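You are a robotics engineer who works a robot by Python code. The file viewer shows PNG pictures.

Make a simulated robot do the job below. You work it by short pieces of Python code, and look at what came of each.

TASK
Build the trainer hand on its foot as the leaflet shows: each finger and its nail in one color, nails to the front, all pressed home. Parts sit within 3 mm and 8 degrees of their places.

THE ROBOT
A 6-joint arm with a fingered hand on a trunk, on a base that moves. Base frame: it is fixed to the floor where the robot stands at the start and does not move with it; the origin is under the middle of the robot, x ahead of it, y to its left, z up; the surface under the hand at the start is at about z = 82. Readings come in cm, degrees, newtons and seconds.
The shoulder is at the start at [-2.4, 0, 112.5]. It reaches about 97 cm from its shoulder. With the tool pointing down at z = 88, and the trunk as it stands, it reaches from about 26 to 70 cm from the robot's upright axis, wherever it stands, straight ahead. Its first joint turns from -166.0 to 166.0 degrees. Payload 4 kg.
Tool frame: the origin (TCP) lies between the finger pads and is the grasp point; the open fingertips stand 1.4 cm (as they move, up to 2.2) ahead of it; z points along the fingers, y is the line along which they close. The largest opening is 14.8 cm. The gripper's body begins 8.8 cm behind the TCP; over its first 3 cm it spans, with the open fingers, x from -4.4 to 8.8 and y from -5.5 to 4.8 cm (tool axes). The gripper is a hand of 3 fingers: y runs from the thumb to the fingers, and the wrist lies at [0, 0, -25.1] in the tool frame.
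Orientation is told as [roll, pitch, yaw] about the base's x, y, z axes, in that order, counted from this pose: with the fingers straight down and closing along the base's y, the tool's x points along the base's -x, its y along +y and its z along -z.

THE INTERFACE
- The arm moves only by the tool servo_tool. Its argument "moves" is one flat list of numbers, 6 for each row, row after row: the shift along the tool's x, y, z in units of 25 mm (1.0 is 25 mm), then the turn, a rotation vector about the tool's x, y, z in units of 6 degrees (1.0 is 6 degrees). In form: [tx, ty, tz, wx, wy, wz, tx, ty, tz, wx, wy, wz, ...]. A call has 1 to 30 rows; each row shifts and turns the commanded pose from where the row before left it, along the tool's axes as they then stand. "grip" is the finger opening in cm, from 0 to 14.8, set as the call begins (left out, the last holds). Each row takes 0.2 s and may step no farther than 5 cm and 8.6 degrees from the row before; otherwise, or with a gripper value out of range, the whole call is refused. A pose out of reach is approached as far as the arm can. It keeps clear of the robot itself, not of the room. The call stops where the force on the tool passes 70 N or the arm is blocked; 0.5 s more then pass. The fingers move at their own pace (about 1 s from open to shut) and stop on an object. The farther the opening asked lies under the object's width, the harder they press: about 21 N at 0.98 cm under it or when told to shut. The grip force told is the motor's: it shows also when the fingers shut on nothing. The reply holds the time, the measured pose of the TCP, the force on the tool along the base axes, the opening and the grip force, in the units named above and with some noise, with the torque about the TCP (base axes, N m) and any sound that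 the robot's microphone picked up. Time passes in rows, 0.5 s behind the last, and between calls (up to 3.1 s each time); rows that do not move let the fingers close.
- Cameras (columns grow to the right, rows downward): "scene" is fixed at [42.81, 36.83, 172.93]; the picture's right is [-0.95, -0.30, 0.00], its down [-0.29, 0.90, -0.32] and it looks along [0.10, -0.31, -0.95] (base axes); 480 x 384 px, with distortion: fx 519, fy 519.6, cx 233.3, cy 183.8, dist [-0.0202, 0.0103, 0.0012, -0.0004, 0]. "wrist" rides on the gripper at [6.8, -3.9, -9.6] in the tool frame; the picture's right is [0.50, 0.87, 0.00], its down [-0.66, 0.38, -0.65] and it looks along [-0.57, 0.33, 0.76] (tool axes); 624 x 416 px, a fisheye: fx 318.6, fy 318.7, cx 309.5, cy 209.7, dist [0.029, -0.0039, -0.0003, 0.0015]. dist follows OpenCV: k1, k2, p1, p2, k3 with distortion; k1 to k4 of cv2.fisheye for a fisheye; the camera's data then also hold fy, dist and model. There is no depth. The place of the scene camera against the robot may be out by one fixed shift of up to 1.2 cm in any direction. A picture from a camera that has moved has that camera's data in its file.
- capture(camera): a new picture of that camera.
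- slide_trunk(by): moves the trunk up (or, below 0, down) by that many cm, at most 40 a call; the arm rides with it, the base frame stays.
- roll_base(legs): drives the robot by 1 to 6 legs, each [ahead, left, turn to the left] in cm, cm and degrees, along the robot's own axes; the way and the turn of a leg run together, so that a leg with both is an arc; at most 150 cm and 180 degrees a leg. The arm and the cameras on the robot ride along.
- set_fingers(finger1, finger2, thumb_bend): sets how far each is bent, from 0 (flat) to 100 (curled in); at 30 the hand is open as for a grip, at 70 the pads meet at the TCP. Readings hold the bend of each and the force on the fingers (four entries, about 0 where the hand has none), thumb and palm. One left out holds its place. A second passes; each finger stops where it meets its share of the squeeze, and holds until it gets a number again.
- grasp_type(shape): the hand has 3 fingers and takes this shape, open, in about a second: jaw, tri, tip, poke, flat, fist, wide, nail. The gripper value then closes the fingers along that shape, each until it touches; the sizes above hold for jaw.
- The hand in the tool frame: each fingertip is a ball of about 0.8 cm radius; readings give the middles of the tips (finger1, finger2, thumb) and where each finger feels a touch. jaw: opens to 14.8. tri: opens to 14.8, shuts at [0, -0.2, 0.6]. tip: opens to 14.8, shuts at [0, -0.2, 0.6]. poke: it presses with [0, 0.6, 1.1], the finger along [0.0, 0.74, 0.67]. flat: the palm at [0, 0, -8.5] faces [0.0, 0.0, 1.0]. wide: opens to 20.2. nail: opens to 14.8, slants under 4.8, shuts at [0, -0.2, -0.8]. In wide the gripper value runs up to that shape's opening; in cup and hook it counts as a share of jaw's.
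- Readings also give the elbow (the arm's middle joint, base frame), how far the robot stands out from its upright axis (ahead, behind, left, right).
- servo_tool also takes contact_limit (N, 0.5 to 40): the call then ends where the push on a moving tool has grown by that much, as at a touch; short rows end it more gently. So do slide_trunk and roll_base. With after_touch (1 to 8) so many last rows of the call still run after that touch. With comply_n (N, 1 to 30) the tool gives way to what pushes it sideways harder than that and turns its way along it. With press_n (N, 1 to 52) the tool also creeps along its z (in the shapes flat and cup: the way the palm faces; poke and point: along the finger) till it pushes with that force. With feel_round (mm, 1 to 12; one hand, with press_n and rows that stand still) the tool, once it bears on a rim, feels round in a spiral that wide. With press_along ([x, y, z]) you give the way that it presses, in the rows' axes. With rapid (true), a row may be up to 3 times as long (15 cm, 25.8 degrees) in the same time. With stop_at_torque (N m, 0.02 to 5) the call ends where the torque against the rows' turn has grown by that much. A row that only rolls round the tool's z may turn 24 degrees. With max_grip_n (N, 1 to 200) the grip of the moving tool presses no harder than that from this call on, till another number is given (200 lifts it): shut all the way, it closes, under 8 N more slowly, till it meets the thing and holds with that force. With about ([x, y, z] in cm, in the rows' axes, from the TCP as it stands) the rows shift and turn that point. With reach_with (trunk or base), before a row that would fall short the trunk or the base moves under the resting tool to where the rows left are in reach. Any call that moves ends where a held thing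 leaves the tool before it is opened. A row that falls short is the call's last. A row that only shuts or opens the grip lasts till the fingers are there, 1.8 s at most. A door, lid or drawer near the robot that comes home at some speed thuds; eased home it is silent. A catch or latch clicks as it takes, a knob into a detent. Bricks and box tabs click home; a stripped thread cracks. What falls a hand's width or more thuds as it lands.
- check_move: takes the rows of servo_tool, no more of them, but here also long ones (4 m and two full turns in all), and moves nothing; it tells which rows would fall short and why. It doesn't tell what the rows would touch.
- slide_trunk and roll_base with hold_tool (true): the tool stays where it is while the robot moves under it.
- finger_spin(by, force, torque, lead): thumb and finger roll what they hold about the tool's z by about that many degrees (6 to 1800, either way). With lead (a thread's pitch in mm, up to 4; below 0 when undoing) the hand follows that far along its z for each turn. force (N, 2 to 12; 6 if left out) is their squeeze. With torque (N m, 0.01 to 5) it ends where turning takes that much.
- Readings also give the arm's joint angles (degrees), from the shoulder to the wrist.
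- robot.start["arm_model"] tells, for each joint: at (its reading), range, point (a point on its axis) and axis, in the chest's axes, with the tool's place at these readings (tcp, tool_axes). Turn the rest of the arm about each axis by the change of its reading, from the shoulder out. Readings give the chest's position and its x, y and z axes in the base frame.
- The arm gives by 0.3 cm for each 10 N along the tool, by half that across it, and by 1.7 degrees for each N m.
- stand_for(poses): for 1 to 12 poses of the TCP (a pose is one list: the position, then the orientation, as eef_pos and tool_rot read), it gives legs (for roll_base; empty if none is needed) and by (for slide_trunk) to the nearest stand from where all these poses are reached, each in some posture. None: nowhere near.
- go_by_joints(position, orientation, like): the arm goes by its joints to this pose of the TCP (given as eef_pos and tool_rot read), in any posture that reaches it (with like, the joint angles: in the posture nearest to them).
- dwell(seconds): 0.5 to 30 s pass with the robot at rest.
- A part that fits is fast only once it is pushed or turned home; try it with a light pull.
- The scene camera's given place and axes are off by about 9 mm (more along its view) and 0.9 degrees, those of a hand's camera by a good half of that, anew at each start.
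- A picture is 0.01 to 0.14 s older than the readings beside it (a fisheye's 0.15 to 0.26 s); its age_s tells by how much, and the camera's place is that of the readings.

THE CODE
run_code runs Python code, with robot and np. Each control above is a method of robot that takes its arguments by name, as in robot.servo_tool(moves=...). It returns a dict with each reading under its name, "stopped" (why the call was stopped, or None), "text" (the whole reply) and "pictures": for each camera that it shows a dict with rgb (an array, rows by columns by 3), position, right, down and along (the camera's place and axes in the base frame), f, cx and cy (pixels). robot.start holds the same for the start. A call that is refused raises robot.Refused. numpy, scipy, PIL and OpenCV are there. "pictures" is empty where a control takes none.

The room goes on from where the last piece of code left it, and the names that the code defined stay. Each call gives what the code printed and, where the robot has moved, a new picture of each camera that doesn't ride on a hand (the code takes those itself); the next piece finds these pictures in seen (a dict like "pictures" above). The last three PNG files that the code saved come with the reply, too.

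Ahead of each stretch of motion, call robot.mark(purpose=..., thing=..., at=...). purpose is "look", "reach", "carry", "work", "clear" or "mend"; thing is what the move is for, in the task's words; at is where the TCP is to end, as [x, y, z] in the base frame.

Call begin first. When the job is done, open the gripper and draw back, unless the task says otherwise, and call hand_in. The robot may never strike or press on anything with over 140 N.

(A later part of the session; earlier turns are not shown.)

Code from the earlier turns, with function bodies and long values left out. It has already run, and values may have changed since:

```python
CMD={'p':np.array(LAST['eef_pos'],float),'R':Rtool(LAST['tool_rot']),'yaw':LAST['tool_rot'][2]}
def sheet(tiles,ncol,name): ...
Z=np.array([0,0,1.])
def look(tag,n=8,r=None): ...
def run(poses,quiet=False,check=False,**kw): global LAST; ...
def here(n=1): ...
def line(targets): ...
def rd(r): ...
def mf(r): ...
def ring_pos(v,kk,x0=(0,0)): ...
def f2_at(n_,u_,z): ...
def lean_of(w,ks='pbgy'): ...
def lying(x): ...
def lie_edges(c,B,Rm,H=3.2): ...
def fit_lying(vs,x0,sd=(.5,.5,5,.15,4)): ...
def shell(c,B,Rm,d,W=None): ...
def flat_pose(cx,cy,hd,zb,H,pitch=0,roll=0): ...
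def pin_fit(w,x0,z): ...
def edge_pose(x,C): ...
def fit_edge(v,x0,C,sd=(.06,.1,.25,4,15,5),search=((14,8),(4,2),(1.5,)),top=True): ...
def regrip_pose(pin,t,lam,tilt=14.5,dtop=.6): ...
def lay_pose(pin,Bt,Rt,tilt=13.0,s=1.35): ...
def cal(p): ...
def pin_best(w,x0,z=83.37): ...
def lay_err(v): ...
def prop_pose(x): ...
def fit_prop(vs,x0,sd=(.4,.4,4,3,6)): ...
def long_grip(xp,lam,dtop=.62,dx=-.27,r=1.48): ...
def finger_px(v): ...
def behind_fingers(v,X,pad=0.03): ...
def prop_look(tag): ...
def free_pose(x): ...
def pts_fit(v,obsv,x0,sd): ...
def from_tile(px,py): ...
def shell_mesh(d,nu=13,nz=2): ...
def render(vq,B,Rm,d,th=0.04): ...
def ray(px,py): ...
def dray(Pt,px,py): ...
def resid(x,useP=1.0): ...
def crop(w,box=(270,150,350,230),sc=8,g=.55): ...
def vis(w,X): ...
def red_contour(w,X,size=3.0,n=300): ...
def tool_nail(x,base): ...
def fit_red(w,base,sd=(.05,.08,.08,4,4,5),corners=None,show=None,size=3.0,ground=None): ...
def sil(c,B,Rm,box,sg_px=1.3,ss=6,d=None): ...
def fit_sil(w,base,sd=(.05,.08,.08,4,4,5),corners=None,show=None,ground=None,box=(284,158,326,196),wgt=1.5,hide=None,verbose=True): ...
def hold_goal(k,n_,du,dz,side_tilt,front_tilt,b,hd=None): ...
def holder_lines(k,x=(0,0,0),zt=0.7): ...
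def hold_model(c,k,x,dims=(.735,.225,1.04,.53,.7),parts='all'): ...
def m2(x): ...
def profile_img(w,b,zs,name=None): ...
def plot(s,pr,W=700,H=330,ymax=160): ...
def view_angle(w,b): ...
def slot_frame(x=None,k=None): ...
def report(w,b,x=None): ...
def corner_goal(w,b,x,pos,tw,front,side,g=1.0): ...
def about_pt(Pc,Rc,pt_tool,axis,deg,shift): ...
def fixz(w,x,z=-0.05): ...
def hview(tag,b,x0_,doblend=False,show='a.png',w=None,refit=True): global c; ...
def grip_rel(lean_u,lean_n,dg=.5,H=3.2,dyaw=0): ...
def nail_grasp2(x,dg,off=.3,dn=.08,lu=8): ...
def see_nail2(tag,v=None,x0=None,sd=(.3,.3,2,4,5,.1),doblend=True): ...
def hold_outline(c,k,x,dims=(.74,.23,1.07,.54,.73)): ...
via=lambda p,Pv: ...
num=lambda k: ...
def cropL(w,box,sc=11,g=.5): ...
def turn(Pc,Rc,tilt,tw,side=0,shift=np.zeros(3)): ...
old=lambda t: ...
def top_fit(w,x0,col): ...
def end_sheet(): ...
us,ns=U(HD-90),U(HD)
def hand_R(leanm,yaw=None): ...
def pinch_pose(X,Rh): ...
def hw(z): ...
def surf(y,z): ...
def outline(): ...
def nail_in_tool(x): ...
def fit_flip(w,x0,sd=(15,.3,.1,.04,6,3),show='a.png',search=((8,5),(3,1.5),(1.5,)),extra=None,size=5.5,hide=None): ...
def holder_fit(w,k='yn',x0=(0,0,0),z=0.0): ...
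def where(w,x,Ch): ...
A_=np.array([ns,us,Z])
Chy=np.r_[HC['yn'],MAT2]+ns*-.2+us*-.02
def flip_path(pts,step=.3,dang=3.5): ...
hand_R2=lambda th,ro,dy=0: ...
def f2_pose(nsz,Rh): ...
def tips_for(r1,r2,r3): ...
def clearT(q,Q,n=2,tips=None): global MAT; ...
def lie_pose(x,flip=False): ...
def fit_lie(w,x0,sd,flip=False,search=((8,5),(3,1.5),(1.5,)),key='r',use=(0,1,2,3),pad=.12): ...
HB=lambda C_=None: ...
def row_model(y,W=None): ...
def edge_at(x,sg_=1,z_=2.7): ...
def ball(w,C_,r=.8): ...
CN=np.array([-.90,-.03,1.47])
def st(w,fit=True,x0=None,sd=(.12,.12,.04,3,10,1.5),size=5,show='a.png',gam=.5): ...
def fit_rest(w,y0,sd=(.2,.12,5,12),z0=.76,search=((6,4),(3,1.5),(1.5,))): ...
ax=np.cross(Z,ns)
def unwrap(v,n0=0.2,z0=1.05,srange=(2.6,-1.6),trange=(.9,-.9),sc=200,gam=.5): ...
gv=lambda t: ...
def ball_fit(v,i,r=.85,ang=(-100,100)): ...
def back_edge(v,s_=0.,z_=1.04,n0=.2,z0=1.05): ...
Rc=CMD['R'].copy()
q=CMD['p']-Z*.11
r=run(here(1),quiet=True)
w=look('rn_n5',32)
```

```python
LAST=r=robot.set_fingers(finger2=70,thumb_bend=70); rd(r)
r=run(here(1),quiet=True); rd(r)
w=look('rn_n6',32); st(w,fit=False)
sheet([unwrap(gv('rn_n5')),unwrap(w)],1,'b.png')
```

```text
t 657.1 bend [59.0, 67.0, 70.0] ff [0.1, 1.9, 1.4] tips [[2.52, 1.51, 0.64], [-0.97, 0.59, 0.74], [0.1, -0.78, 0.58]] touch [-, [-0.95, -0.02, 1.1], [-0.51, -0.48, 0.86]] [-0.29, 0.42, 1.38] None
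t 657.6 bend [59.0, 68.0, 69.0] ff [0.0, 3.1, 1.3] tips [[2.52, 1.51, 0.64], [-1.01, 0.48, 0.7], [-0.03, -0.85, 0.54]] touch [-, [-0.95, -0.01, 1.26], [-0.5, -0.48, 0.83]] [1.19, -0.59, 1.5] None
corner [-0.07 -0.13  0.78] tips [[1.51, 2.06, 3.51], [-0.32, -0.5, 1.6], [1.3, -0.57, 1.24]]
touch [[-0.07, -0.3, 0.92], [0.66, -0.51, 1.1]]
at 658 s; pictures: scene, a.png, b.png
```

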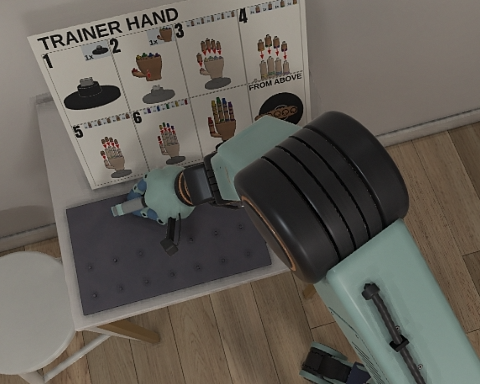

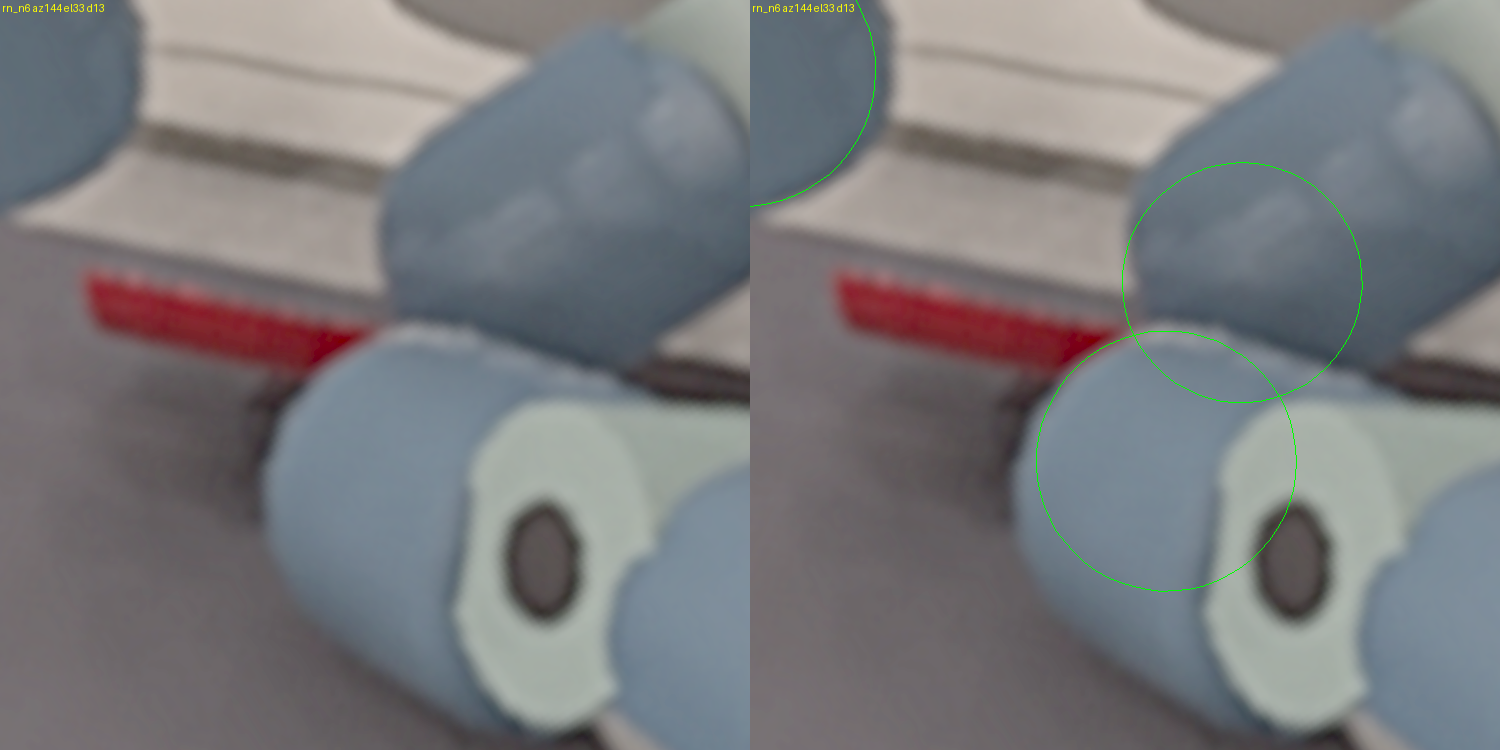

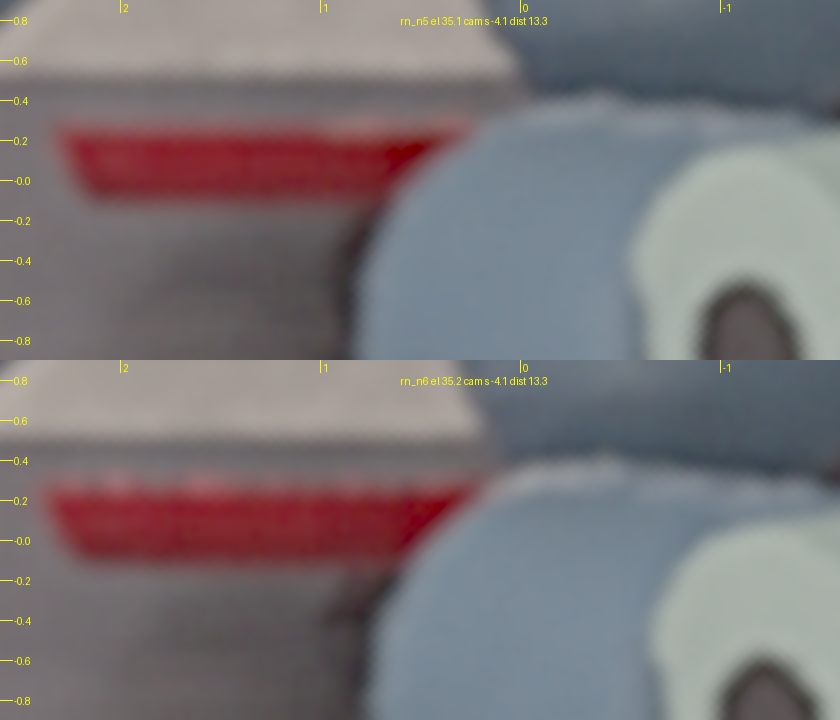

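```python
CN3=np.array([-.98,-.02,1.42]); sh=Z*.04
poses=[about_pt(CMD['p'],CMD['R'],CN3,ax,-9*f,sh*f) for f in (.12,.33,.55,.77,.93,1)]
robot.mark(purpose='mend',thing='red nail',at=poses[-1][0].tolist())
r=run(poses+[poses[-1]]*1,quiet=True); rd(r)
wa=look('rn_back2',16); st(wa,fit=False,show='b.png')
LAST=r=robot.set_fingers(finger2=68.5,thumb_bend=65.3); rd(r)
r=run(here(2),quiet=True); rd(r)
w=look('rn_open3',32); st(w,fit=False); print('cmd',A_@(CMD['p']+CMD['R']@CN-Chy))
sheet([unwrap(wa),unwrap(w)],1,'b.png')
```

```text
t 659.7 bend [59.0, 68.0, 70.0] ff [0.0, 2.6, 2.8] tips [[2.52, 1.51, 0.64], [-0.96, 0.61, 0.73], [0.02, -0.81, 0.62]] touch [-, [-0.92, -0.08, 1.21], [-0.42, -0.45, 0.91]] None stopped in row 7: the held thing left the tool; the commanded pose is now the measured one
corner [-0.11 -0.17  0.68] tips [[1.03, 2.01, 3.64], [-0.55, -0.44, 1.52], [1.17, -0.5, 1.33]]
touch [[-0.05, -0.38, 0.84], [0.58, -0.43, 1.1]]
t 661.0 bend [59.0, 67.0, 67.0] ff [0.1, 0.0, 0.0] tips [[2.52, 1.51, 0.64], [-1.1, 0.67, 0.58], [-0.08, -1.29, 0.62]] touch None [-0.29, 0.32, 1.26] None
t 662.2 bend [59.0, 68.0, 64.0] ff [0.0, 0.1, 0.9] tips [[2.52, 1.51, 0.64], [-1.0, 0.58, 0.64], [-0.06, -1.67, 0.47]] touch [-, -, [-0.46, -1.84, 1.43]] [-0.12, 0.19, 0.6] None
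corner [-0.19 -0.08  0.66] tips [[0.95, 2.1, 3.61], [-0.62, -0.44, 1.52], [1.71, -0.92, 0.95]]
touch [[1.47, -0.59, -0.02]]
cmd [-0.11 -0.17  0.68]
at 662 s; pictures: scene, a.png, b.png
```

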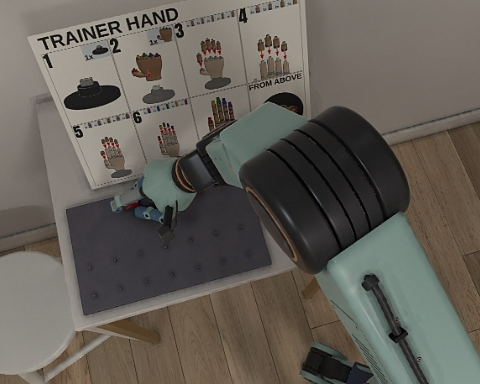

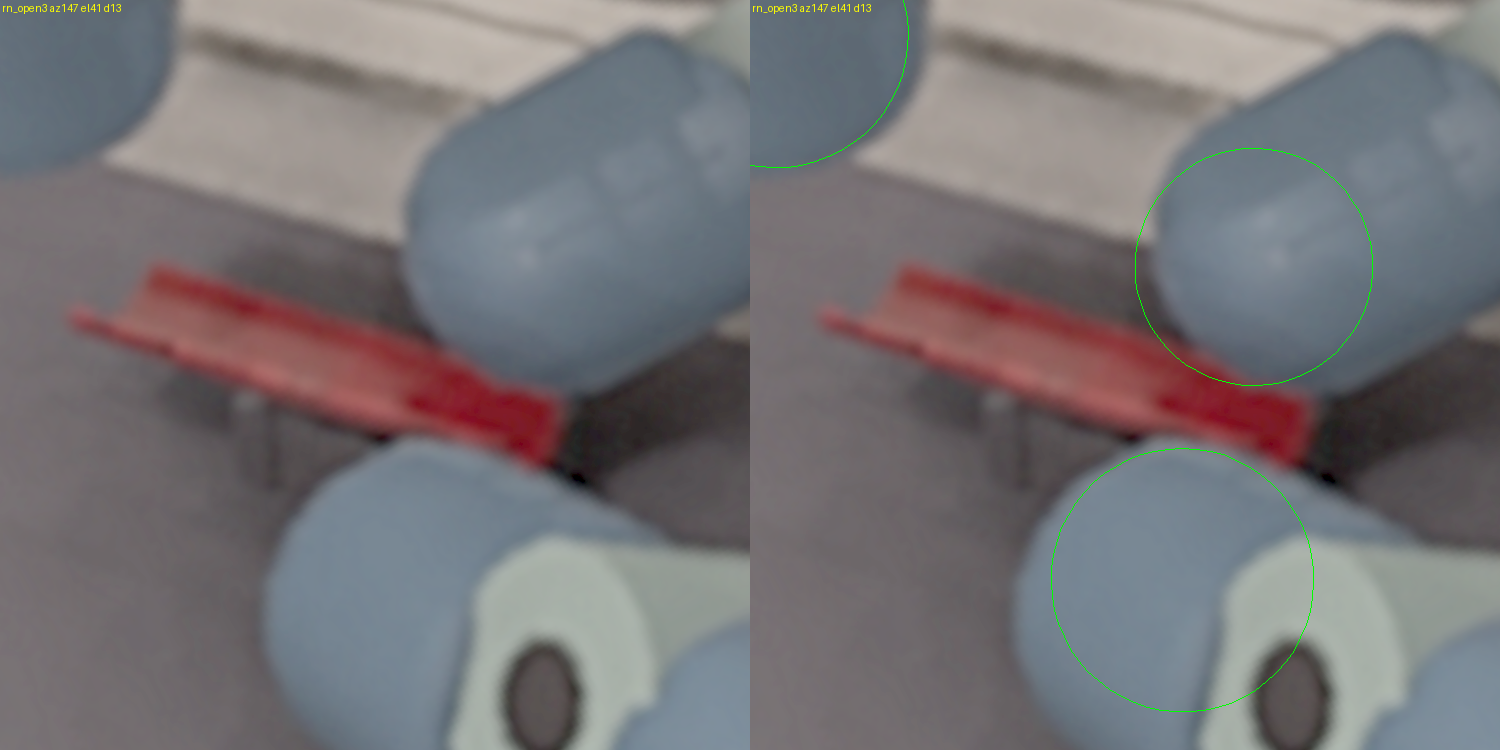

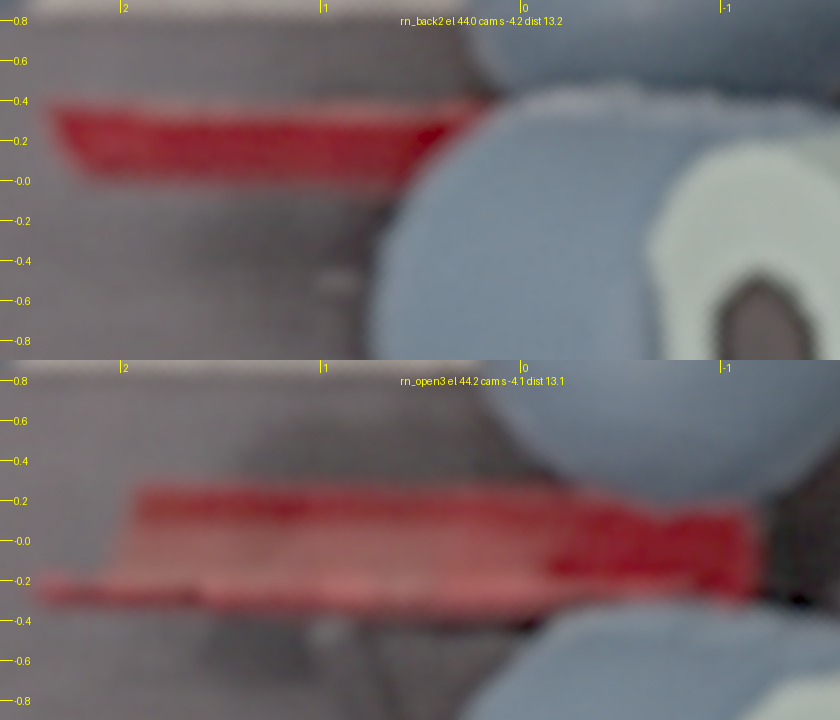

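```python
LAST=r=robot.set_fingers(finger2=68.5,thumb_bend=66.5); rd(r)
sh=-ns*.17
poses=[about_pt(CMD['p'],CMD['R'],CN3,ax,7*f,sh*f) for f in (.15,.4,.65,.88,1)]
robot.mark(purpose='mend',thing='red nail',at=poses[-1][0].tolist())
r=run(poses+[poses[-1]]*3,quiet=True); rd(r)
w=look('rn_m1',32); st(w,fit=False); print('cmd',A_@(CMD['p']+CMD['R']@CN-Chy))
sheet([unwrap(gv('rn_n1')),unwrap(w)],1,'b.png')
```

```text
t 663.1 bend [59.0, 68.0, 65.0] ff [0.0, 0.0, 0.0] tips [[2.52, 1.51, 0.64], [-1.0, 0.58, 0.64], [-0.01, -1.54, 0.46]] touch None [0.15, 0.11, 0.39] None
t 665.3 bend [59.0, 68.0, 66.0] ff [0.1, 0.0, 3.8] tips [[2.52, 1.51, 0.64], [-1.0, 0.58, 0.64], [-0.01, -1.39, 0.52]] touch [-, -, [-0.52, -1.47, 1.33]] [-0.53, 0.09, 2.91] None
corner [-0.35 -0.12  0.69] tips [[1.14, 2.06, 3.48], [-0.67, -0.48, 1.6], [1.4, -0.79, 0.9]]
touch [[0.93, -0.59, 0.08]]
cmd [-0.28 -0.17  0.68]
at 665 s; pictures: scene, a.png, b.png
```

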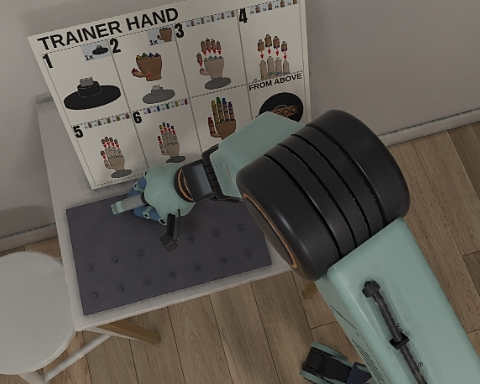

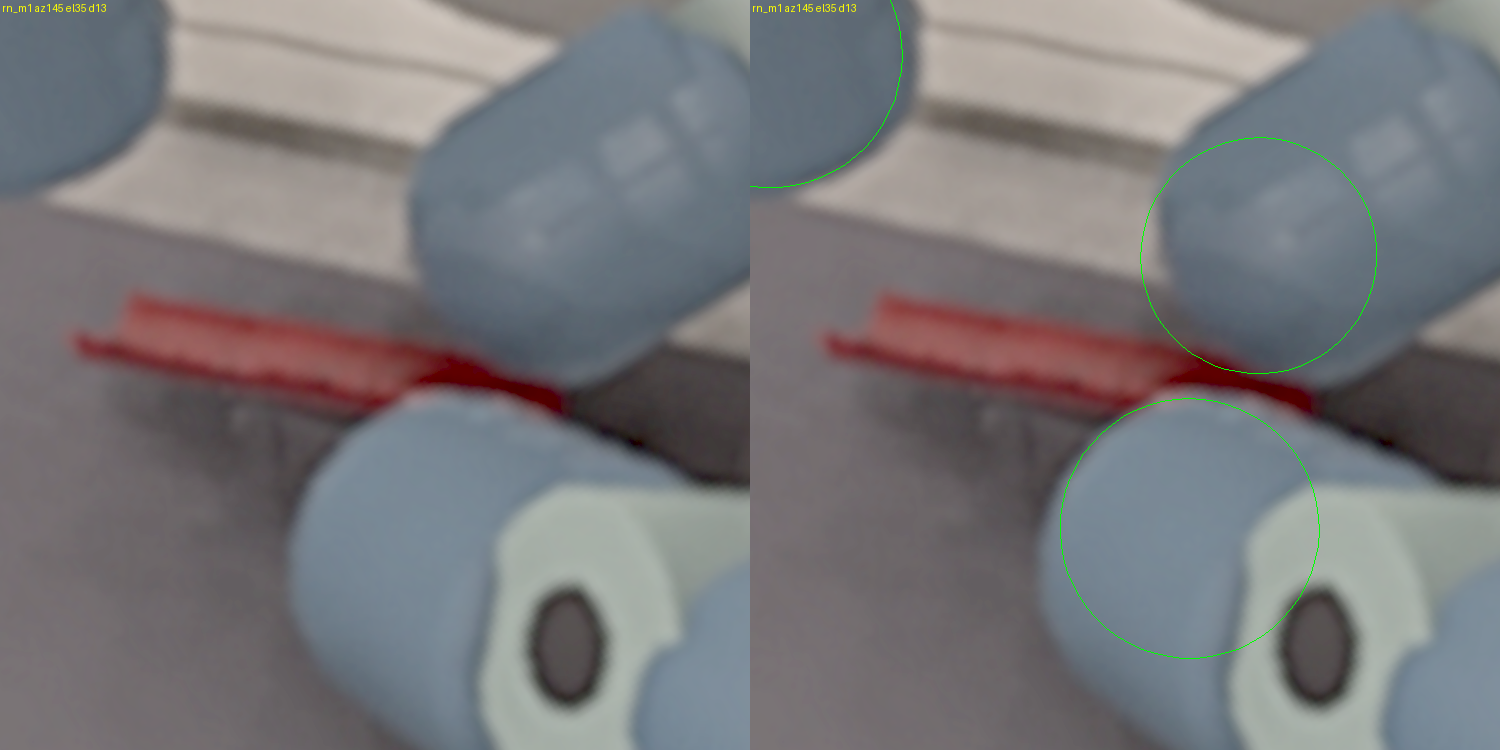

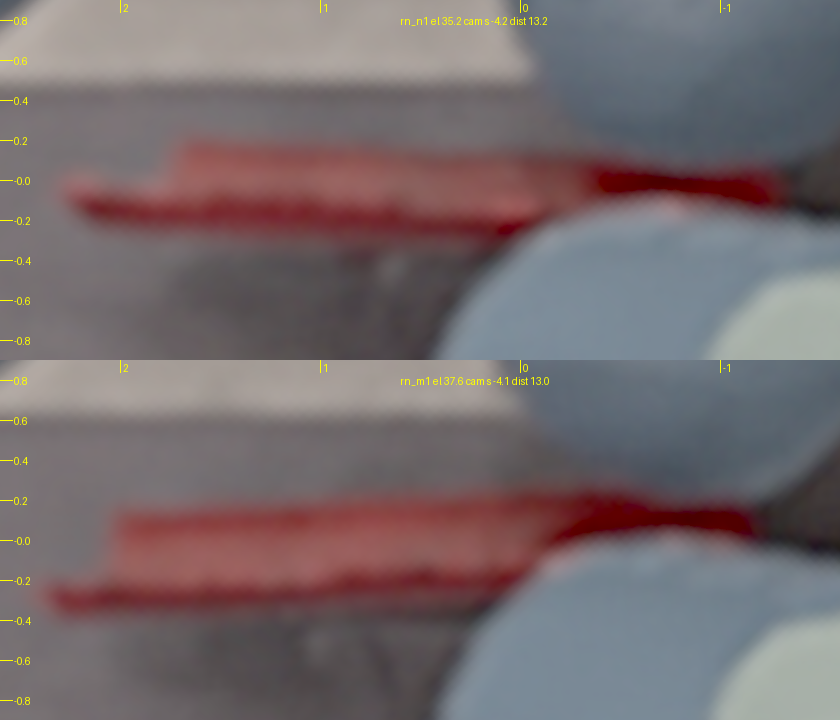

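```python
PV=np.array([-.36,-.6,.55])
poses=[about_pt(CMD['p'],CMD['R'],PV,ax,-8*f,np.zeros(3)) for f in (.15,.4,.65,.88,1)]
for T in ([-1.0,.58,.64],[0,-1.45,.52]):
    print(A_@(CMD['p']+CMD['R']@T-Chy),A_@(poses[-1][0]+poses[-1][1]@T-Chy))
r=run(poses+[poses[-1]]*3,quiet=True); rd(r)
w=look('rn_m2',32); st(w,fit=False); print('cmd',A_@(CMD['p']+CMD['R']@CN-Chy))
sheet([unwrap(gv('rn_m1')),unwrap(w)],1,'b.png')
```

```text
[-0.6  -0.53  1.59] [-0.64 -0.53  1.41]
[ 1.52 -0.85  0.85] [ 1.56 -0.85  0.97]
t 667.2 bend [59.0, 68.0, 66.0] ff [0.0, 0.3, 4.8] tips [[2.52, 1.51, 0.64], [-1.0, 0.58, 0.64], [-0.01, -1.49, 0.59]] touch [-, -, [-0.5, -1.65, 1.54]] [0.63, 0.39, 4.99] None
corner [-0.18 -0.2   0.54] tips [[0.93, 1.98, 3.51], [-0.62, -0.56, 1.41], [1.59, -0.86, 0.88]]
touch [[1.3, -0.59, -0.12]]
cmd [-0.2  -0.17  0.55]
at 667 s; pictures: scene, a.png, b.png
```

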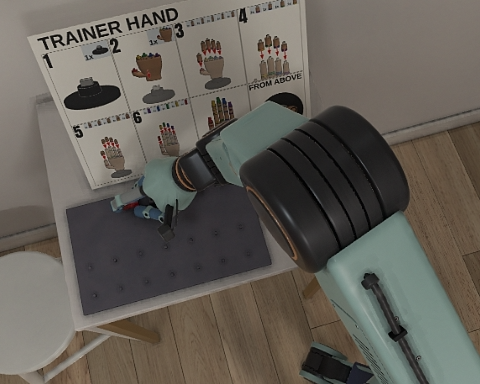

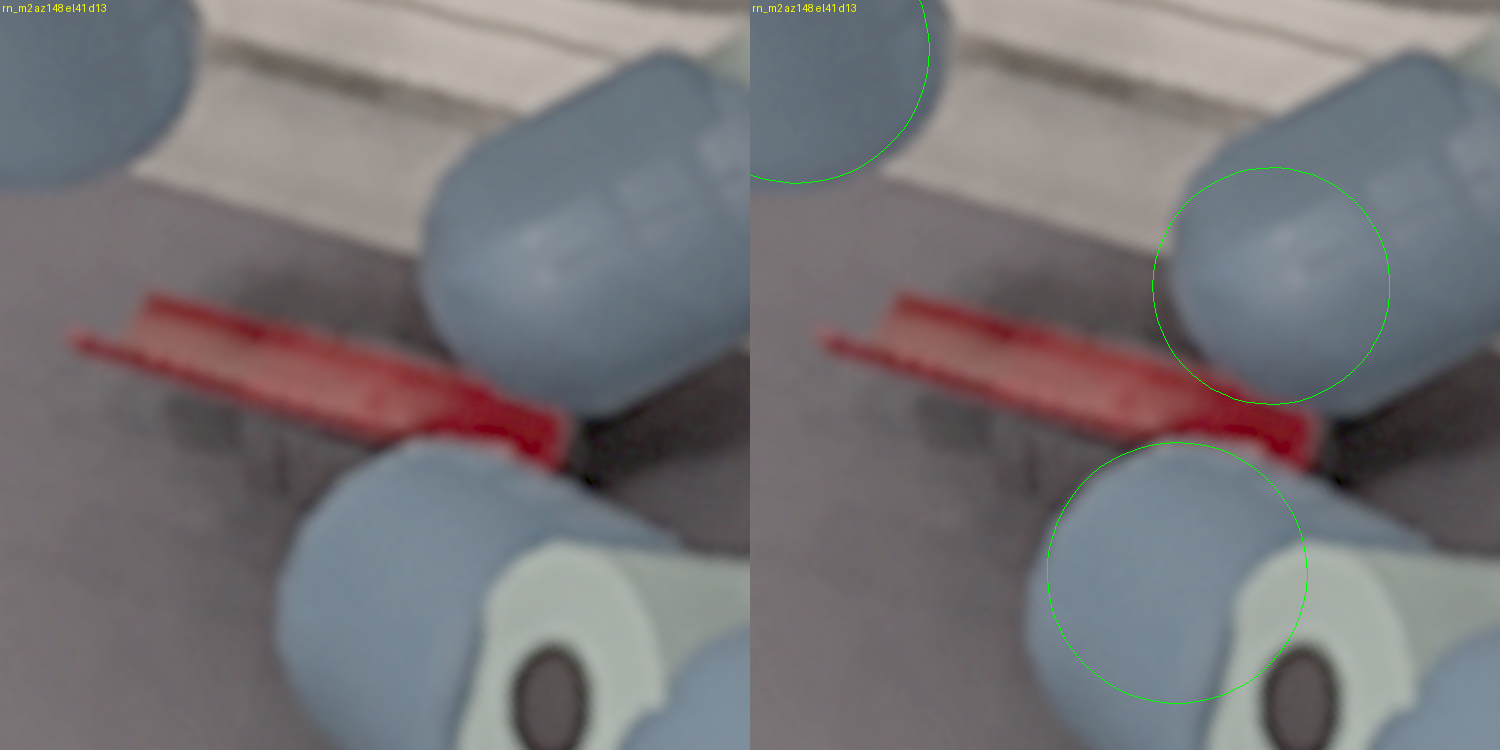

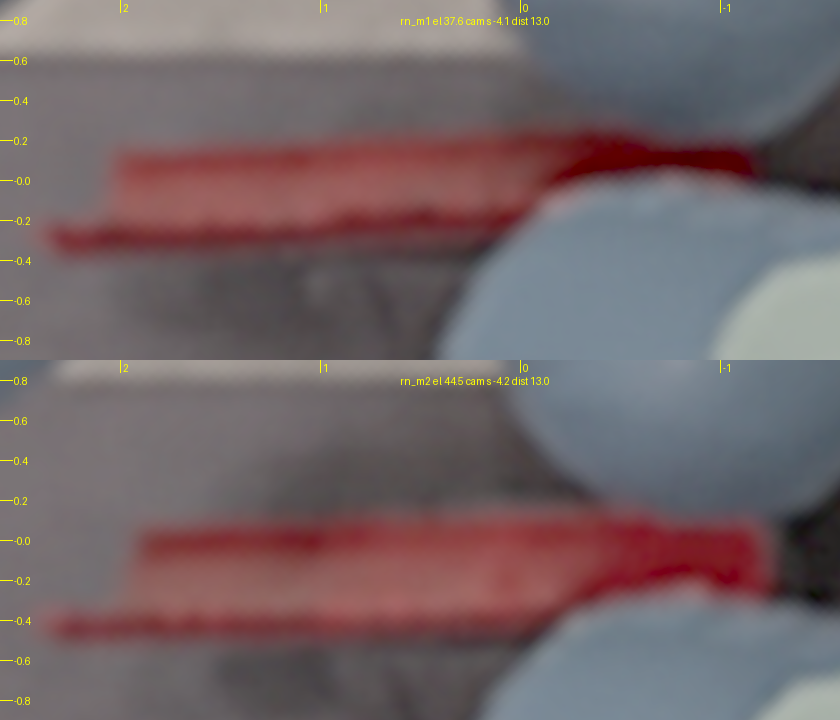

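```python
LAST=r=robot.set_fingers(finger2=68.5,thumb_bend=68.8); rd(r)
r=run(here(1),quiet=True); rd(r)
w=look('rn_m3',32); st(w,fit=False)
sheet([unwrap(gv('rn_m2')),unwrap(w)],1,'b.png')
```

```text
t 668.4 bend [59.0, 68.0, 66.0] ff [0.0, 1.1, 3.5] tips [[2.52, 1.51, 0.64], [-1.0, 0.58, 0.64], [-0.01, -1.49, 0.59]] touch [-, [-1.21, 0.03, 1.18], [-0.52, -1.65, 1.44]] [-0.09, 0.98, 4.54] None
t 668.7 bend [59.0, 68.0, 66.0] ff [0.1, 1.5, 3.3] tips [[2.52, 1.51, 0.64], [-1.0, 0.58, 0.64], [-0.01, -1.49, 0.59]] touch [-, [-1.15, -0.05, 1.12], [-0.46, -1.56, 1.58]] [-0.04, 0.44, 4.63] None
corner [-0.19 -0.21  0.53] tips [[0.93, 1.97, 3.49], [-0.62, -0.57, 1.4], [1.59, -0.87, 0.87]]
touch [[-0.29, -0.6, 0.66], [1.25, -0.51, -0.1]]
at 669 s; pictures: scene, a.png, b.png
```

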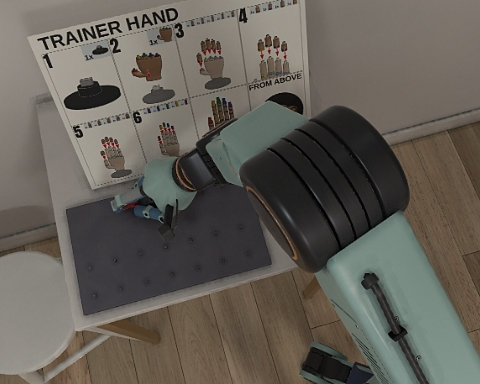

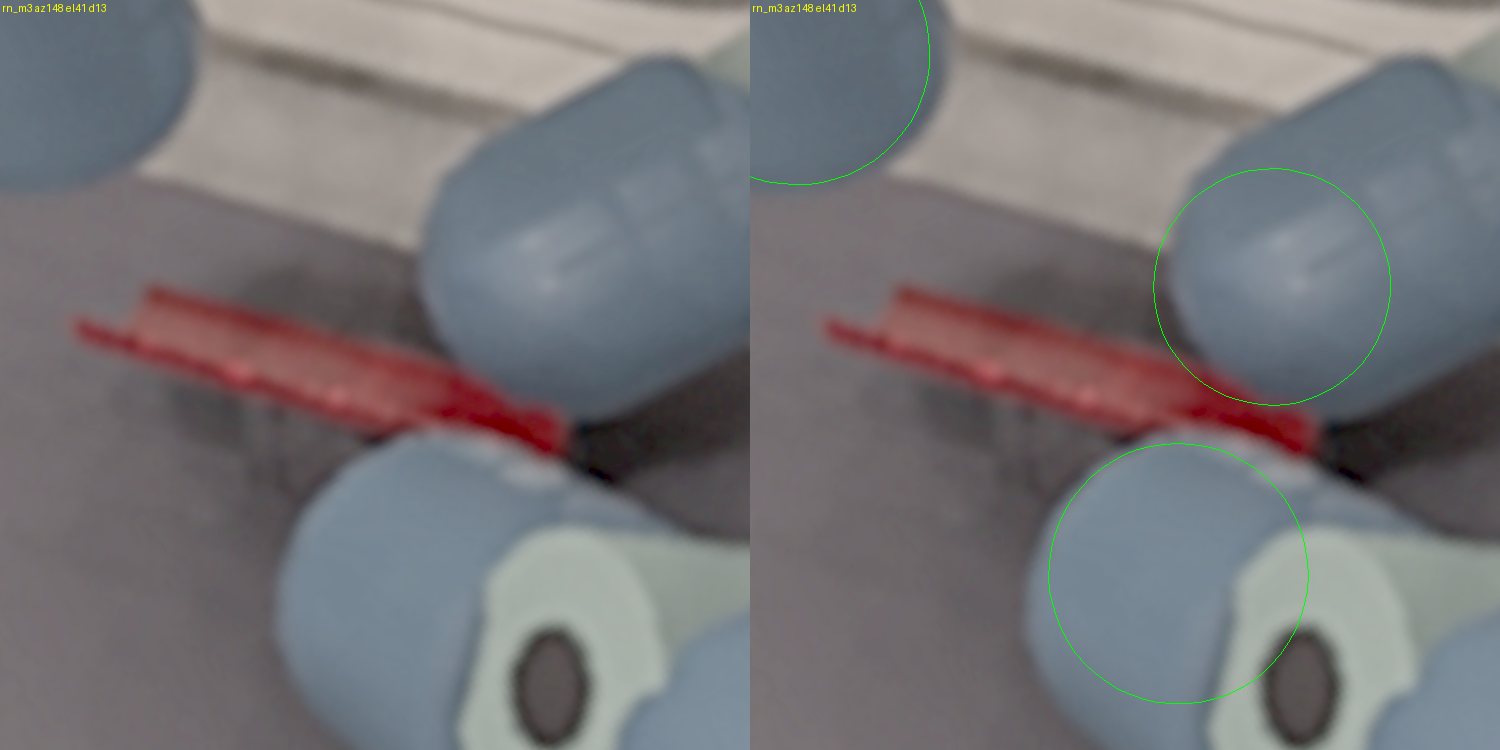

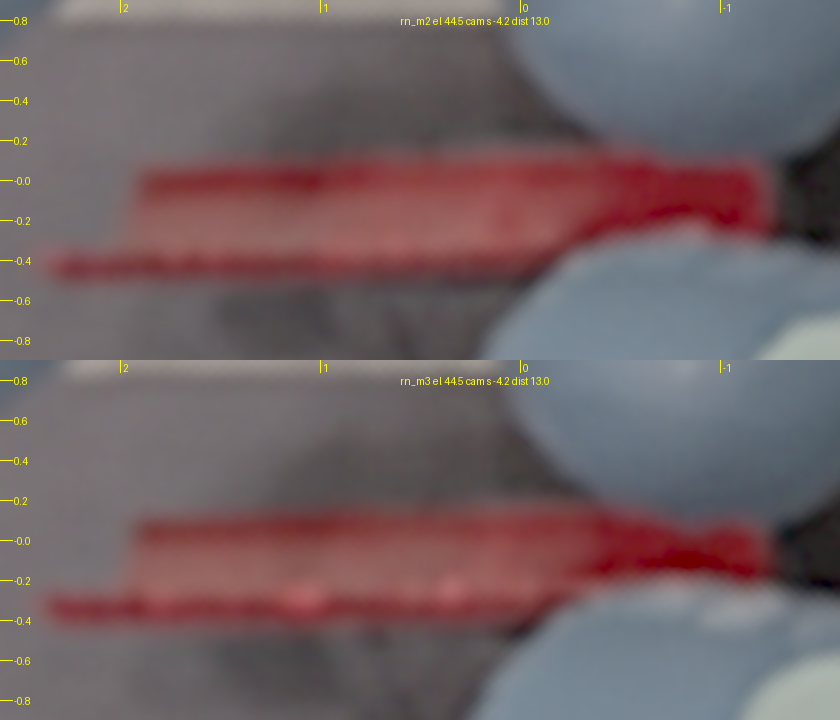

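```python
PV=np.array([-1.18,0,1.15])
poses=[about_pt(CMD['p'],CMD['R'],PV,ax,-7*f,Z*.07*f) for f in (.15,.4,.65,.88,1)]
print('lean dir',-(A_@poses[-1][1])[:,2],clearT(*poses[-1],5,tips=tips_for(2.94,1.15,1.45)))
r=run(poses+[poses[-1]]*3,quiet=True); rd(r)
w=look('rn_m4',32); st(w,fit=False); print('cmd',A_@(CMD['p']+CMD['R']@CN-Chy))
sheet([unwrap(gv('rn_m3')),unwrap(w)],1,'b.png')
```

```text
lean dir [ 0.01 -0.67  0.74] [('ynh', -0.1), ('mat', 0.41), ('bnh', 1.3), ('leaflet', 1.85), ('pnh', 3.54)]
t 670.5 bend [59.0, 69.0, 67.0] ff [0.0, 0.0, 1.1] tips [[2.52, 1.51, 0.64], [-1.0, 0.58, 0.64], [0.04, -1.72, 0.77]] touch [-, -, [-0.48, -1.97, 1.71]] [-0.51, 0.96, 1.56] stopped in row 7: the held thing left the tool; the commanded pose is now the measured one
corner [-0.18 -0.27  0.68] tips [[0.54, 1.9, 3.77], [-0.73, -0.64, 1.48], [1.75, -0.88, 1.05]]
touch [[1.65, -0.67, -0.03]]
cmd [-0.18 -0.27  0.68]
at 670 s; pictures: scene, a.png, b.png
```

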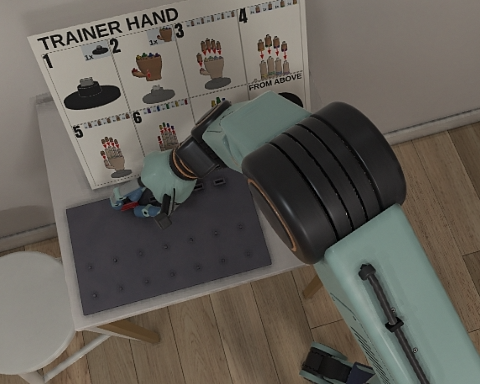

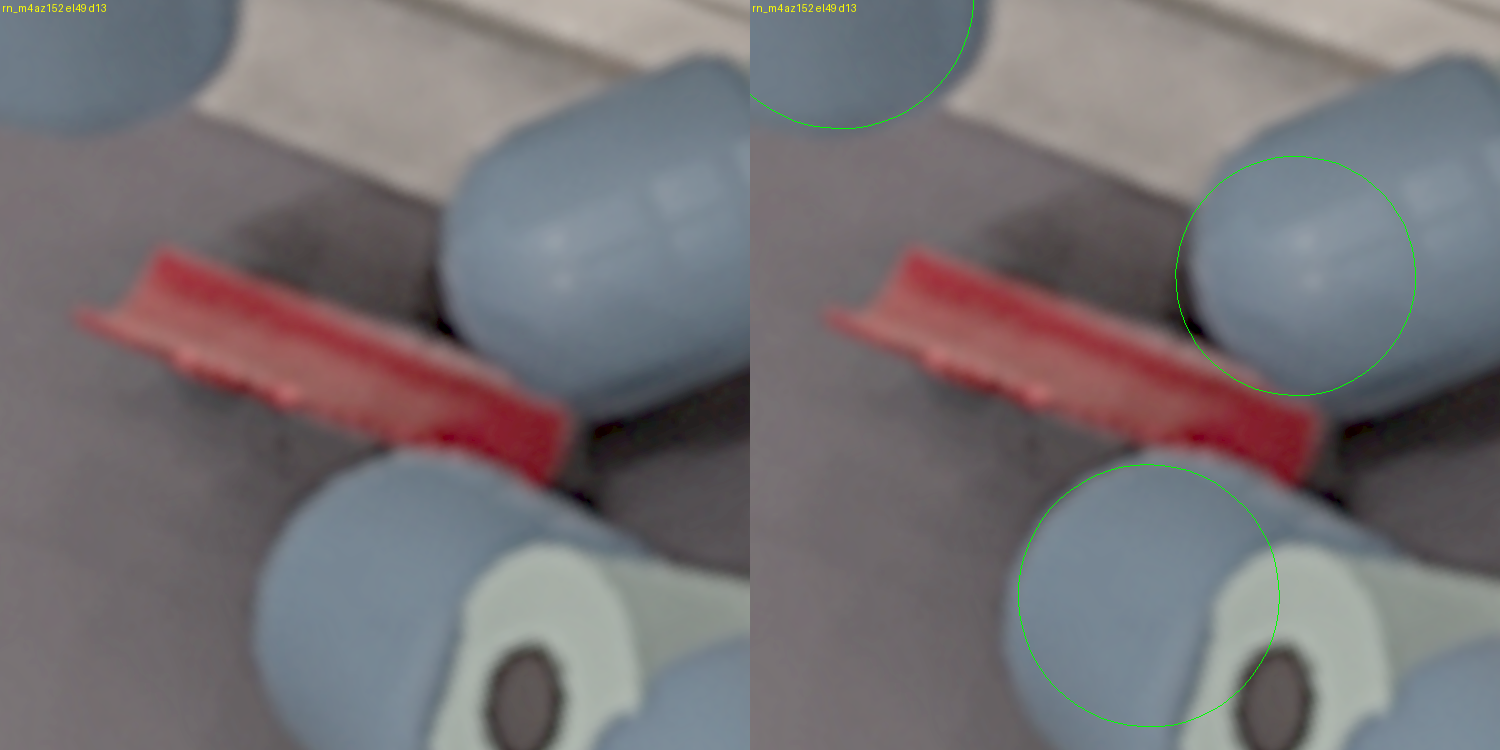

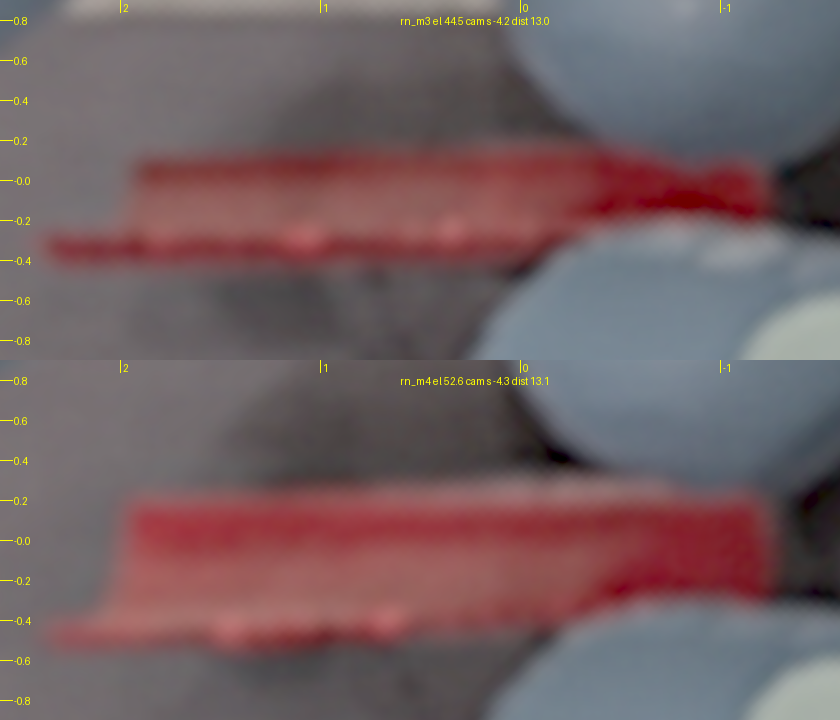

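```python
LAST=r=robot.set_fingers(finger2=68.5,thumb_bend=67); rd(r)
r=run(here(1),quiet=True); rd(r)
w=look('rn_m5',32); st(w,fit=False)
sheet([unwrap(gv('rn_m4')),unwrap(w)],1,'b.png')
```

```text
t 671.3 bend [59.0, 69.0, 67.0] ff [0.1, 0.1, 0.1] tips [[2.52, 1.51, 0.64], [-1.0, 0.58, 0.64], [0.03, -1.34, 0.59]] touch None [0.21, -0.09, 0.5] None
t 671.6 bend [59.0, 69.0, 67.0] ff [0.0, 0.1, 0.0] tips [[2.52, 1.51, 0.64], [-1.0, 0.58, 0.64], [0.03, -1.34, 0.59]] touch None [-0.08, 0.3, 0.3] None
corner [-0.17 -0.26  0.65] tips [[0.55, 1.92, 3.74], [-0.71, -0.62, 1.45], [1.45, -0.83, 1.3]]
no touch
at 672 s; pictures: scene, a.png, b.png
```

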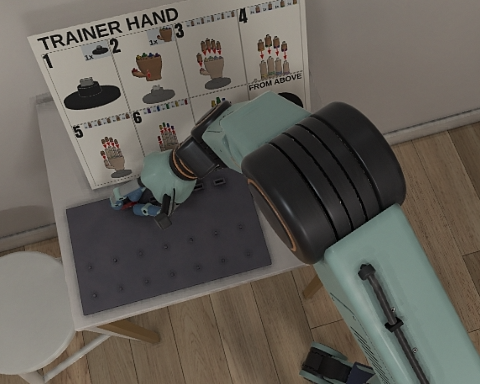

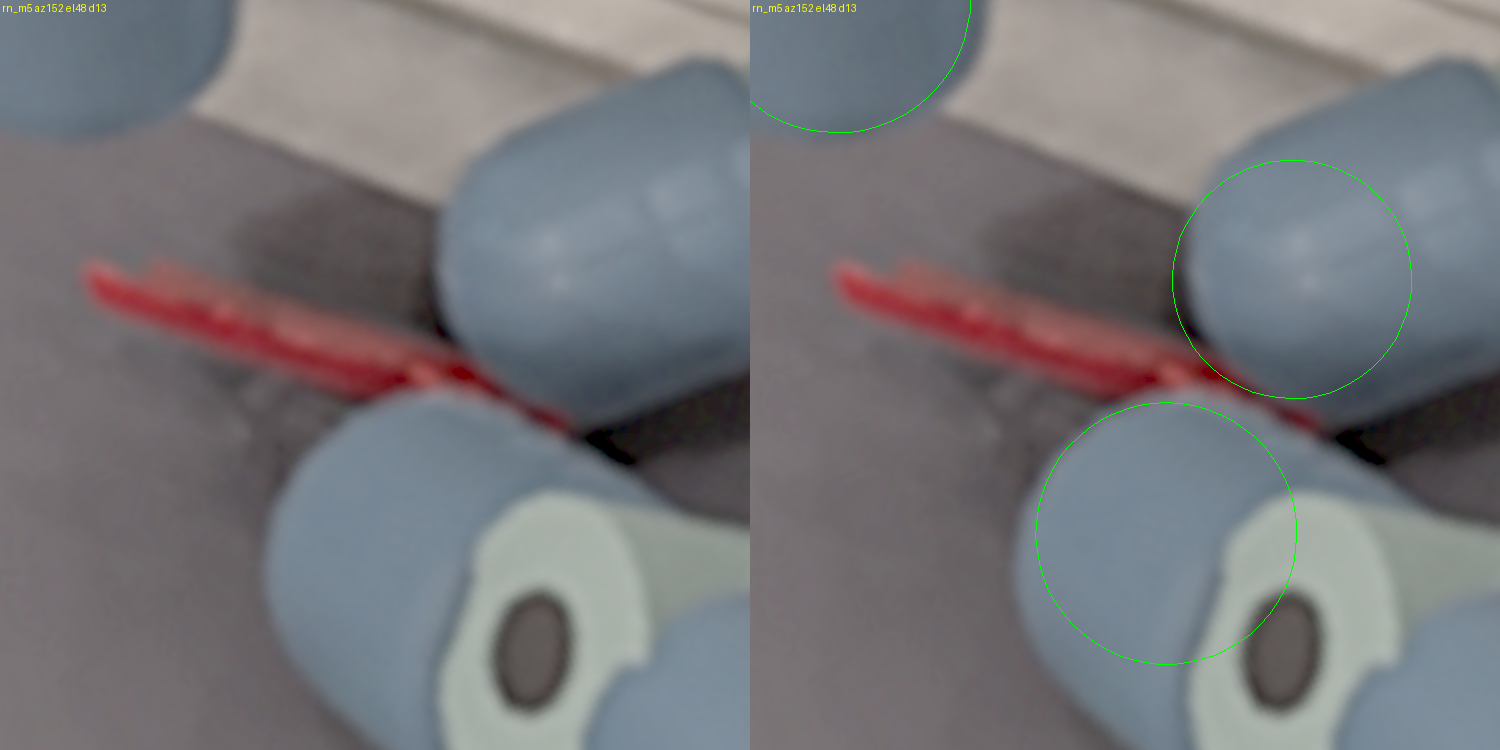

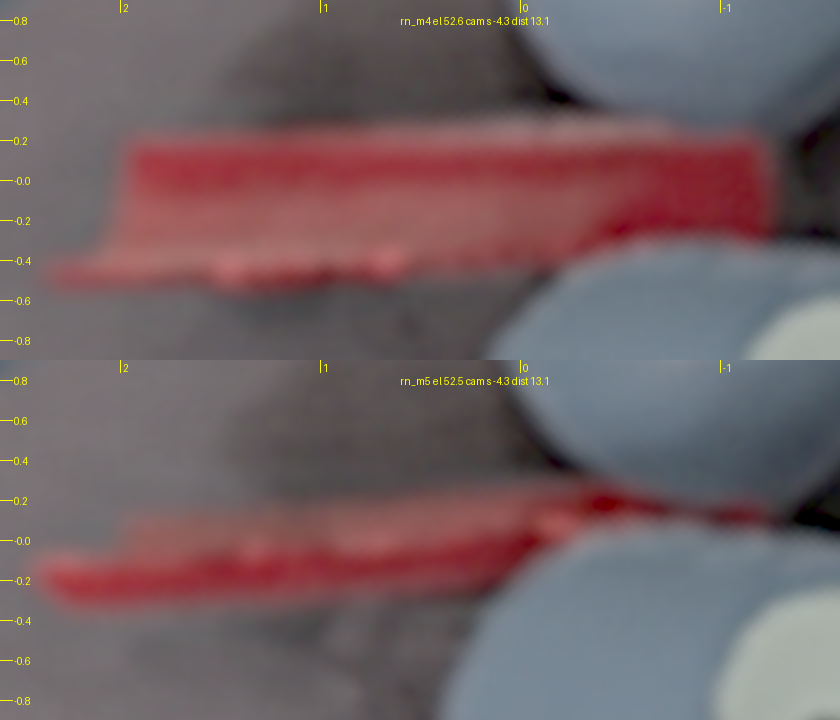

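```python
PV=np.array([-.45,-.45,.6])
poses=[about_pt(CMD['p'],CMD['R'],PV,ax,-3*f,ns*.04*f) for f in (.4,.8,1)]
cl=clearT(*poses[-1],5,tips=tips_for(2.94,1.15,1.3)); print(cl)
assert dict(cl).get('leaflet',9)>.8
r=run(poses+[poses[-1]]*2,quiet=True); rd(r)
wa=look('rn_m6',16); st(wa,fit=False)
LAST=r=robot.set_fingers(finger2=68.6,thumb_bend=68.8); rd(r)
r=run(here(1),quiet=True); rd(r)
w=look('rn_m7',32); st(w,fit=False)
sheet([unwrap(wa),unwrap(w)],1,'b.png')
```

```text
[('ynh', -0.04), ('mat', 0.57), ('bnh', 1.31), ('leaflet', 1.66), ('pnh', 3.54)]
t 673.1 bend [59.0, 68.0, 67.0] ff [0.0, 0.9, 0.1] tips [[2.52, 1.51, 0.64], [-1.08, 0.62, 0.65], [0.08, -1.4, 0.59]] touch [-, [-1.16, 0.0, 0.99], -] [0.62, 0.41, 0.69] None
corner [-0.16 -0.24  0.65] tips [[0.41, 1.93, 3.77], [-0.82, -0.63, 1.39], [1.5, -0.81, 1.38]]
touch [[-0.34, -0.71, 0.87]]
t 674.4 bend [59.0, 68.0, 68.0] ff [0.0, 0.9, 0.0] tips [[2.52, 1.51, 0.64], [-1.08, 0.62, 0.65], [0.05, -1.15, 0.64]] touch [-, [-1.1, 0.02, 1.0], -] [0.21, -0.41, 0.63] None
t 675.4 bend [59.0, 68.0, 68.0] ff [0.1, 0.4, 0.1] tips [[2.52, 1.51, 0.64], [-1.0, 0.63, 0.6], [0.05, -1.15, 0.64]] touch [-, [-1.1, -0.02, 1.06], -] [-0.11, -0.31, 0.26] None
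corner [-0.15 -0.25  0.65] tips [[0.43, 1.93, 3.77], [-0.77, -0.61, 1.47], [1.29, -0.69, 1.41]]
touch [[-0.27, -0.64, 0.84]]
at 675 s; pictures: scene, a.png, b.png
```

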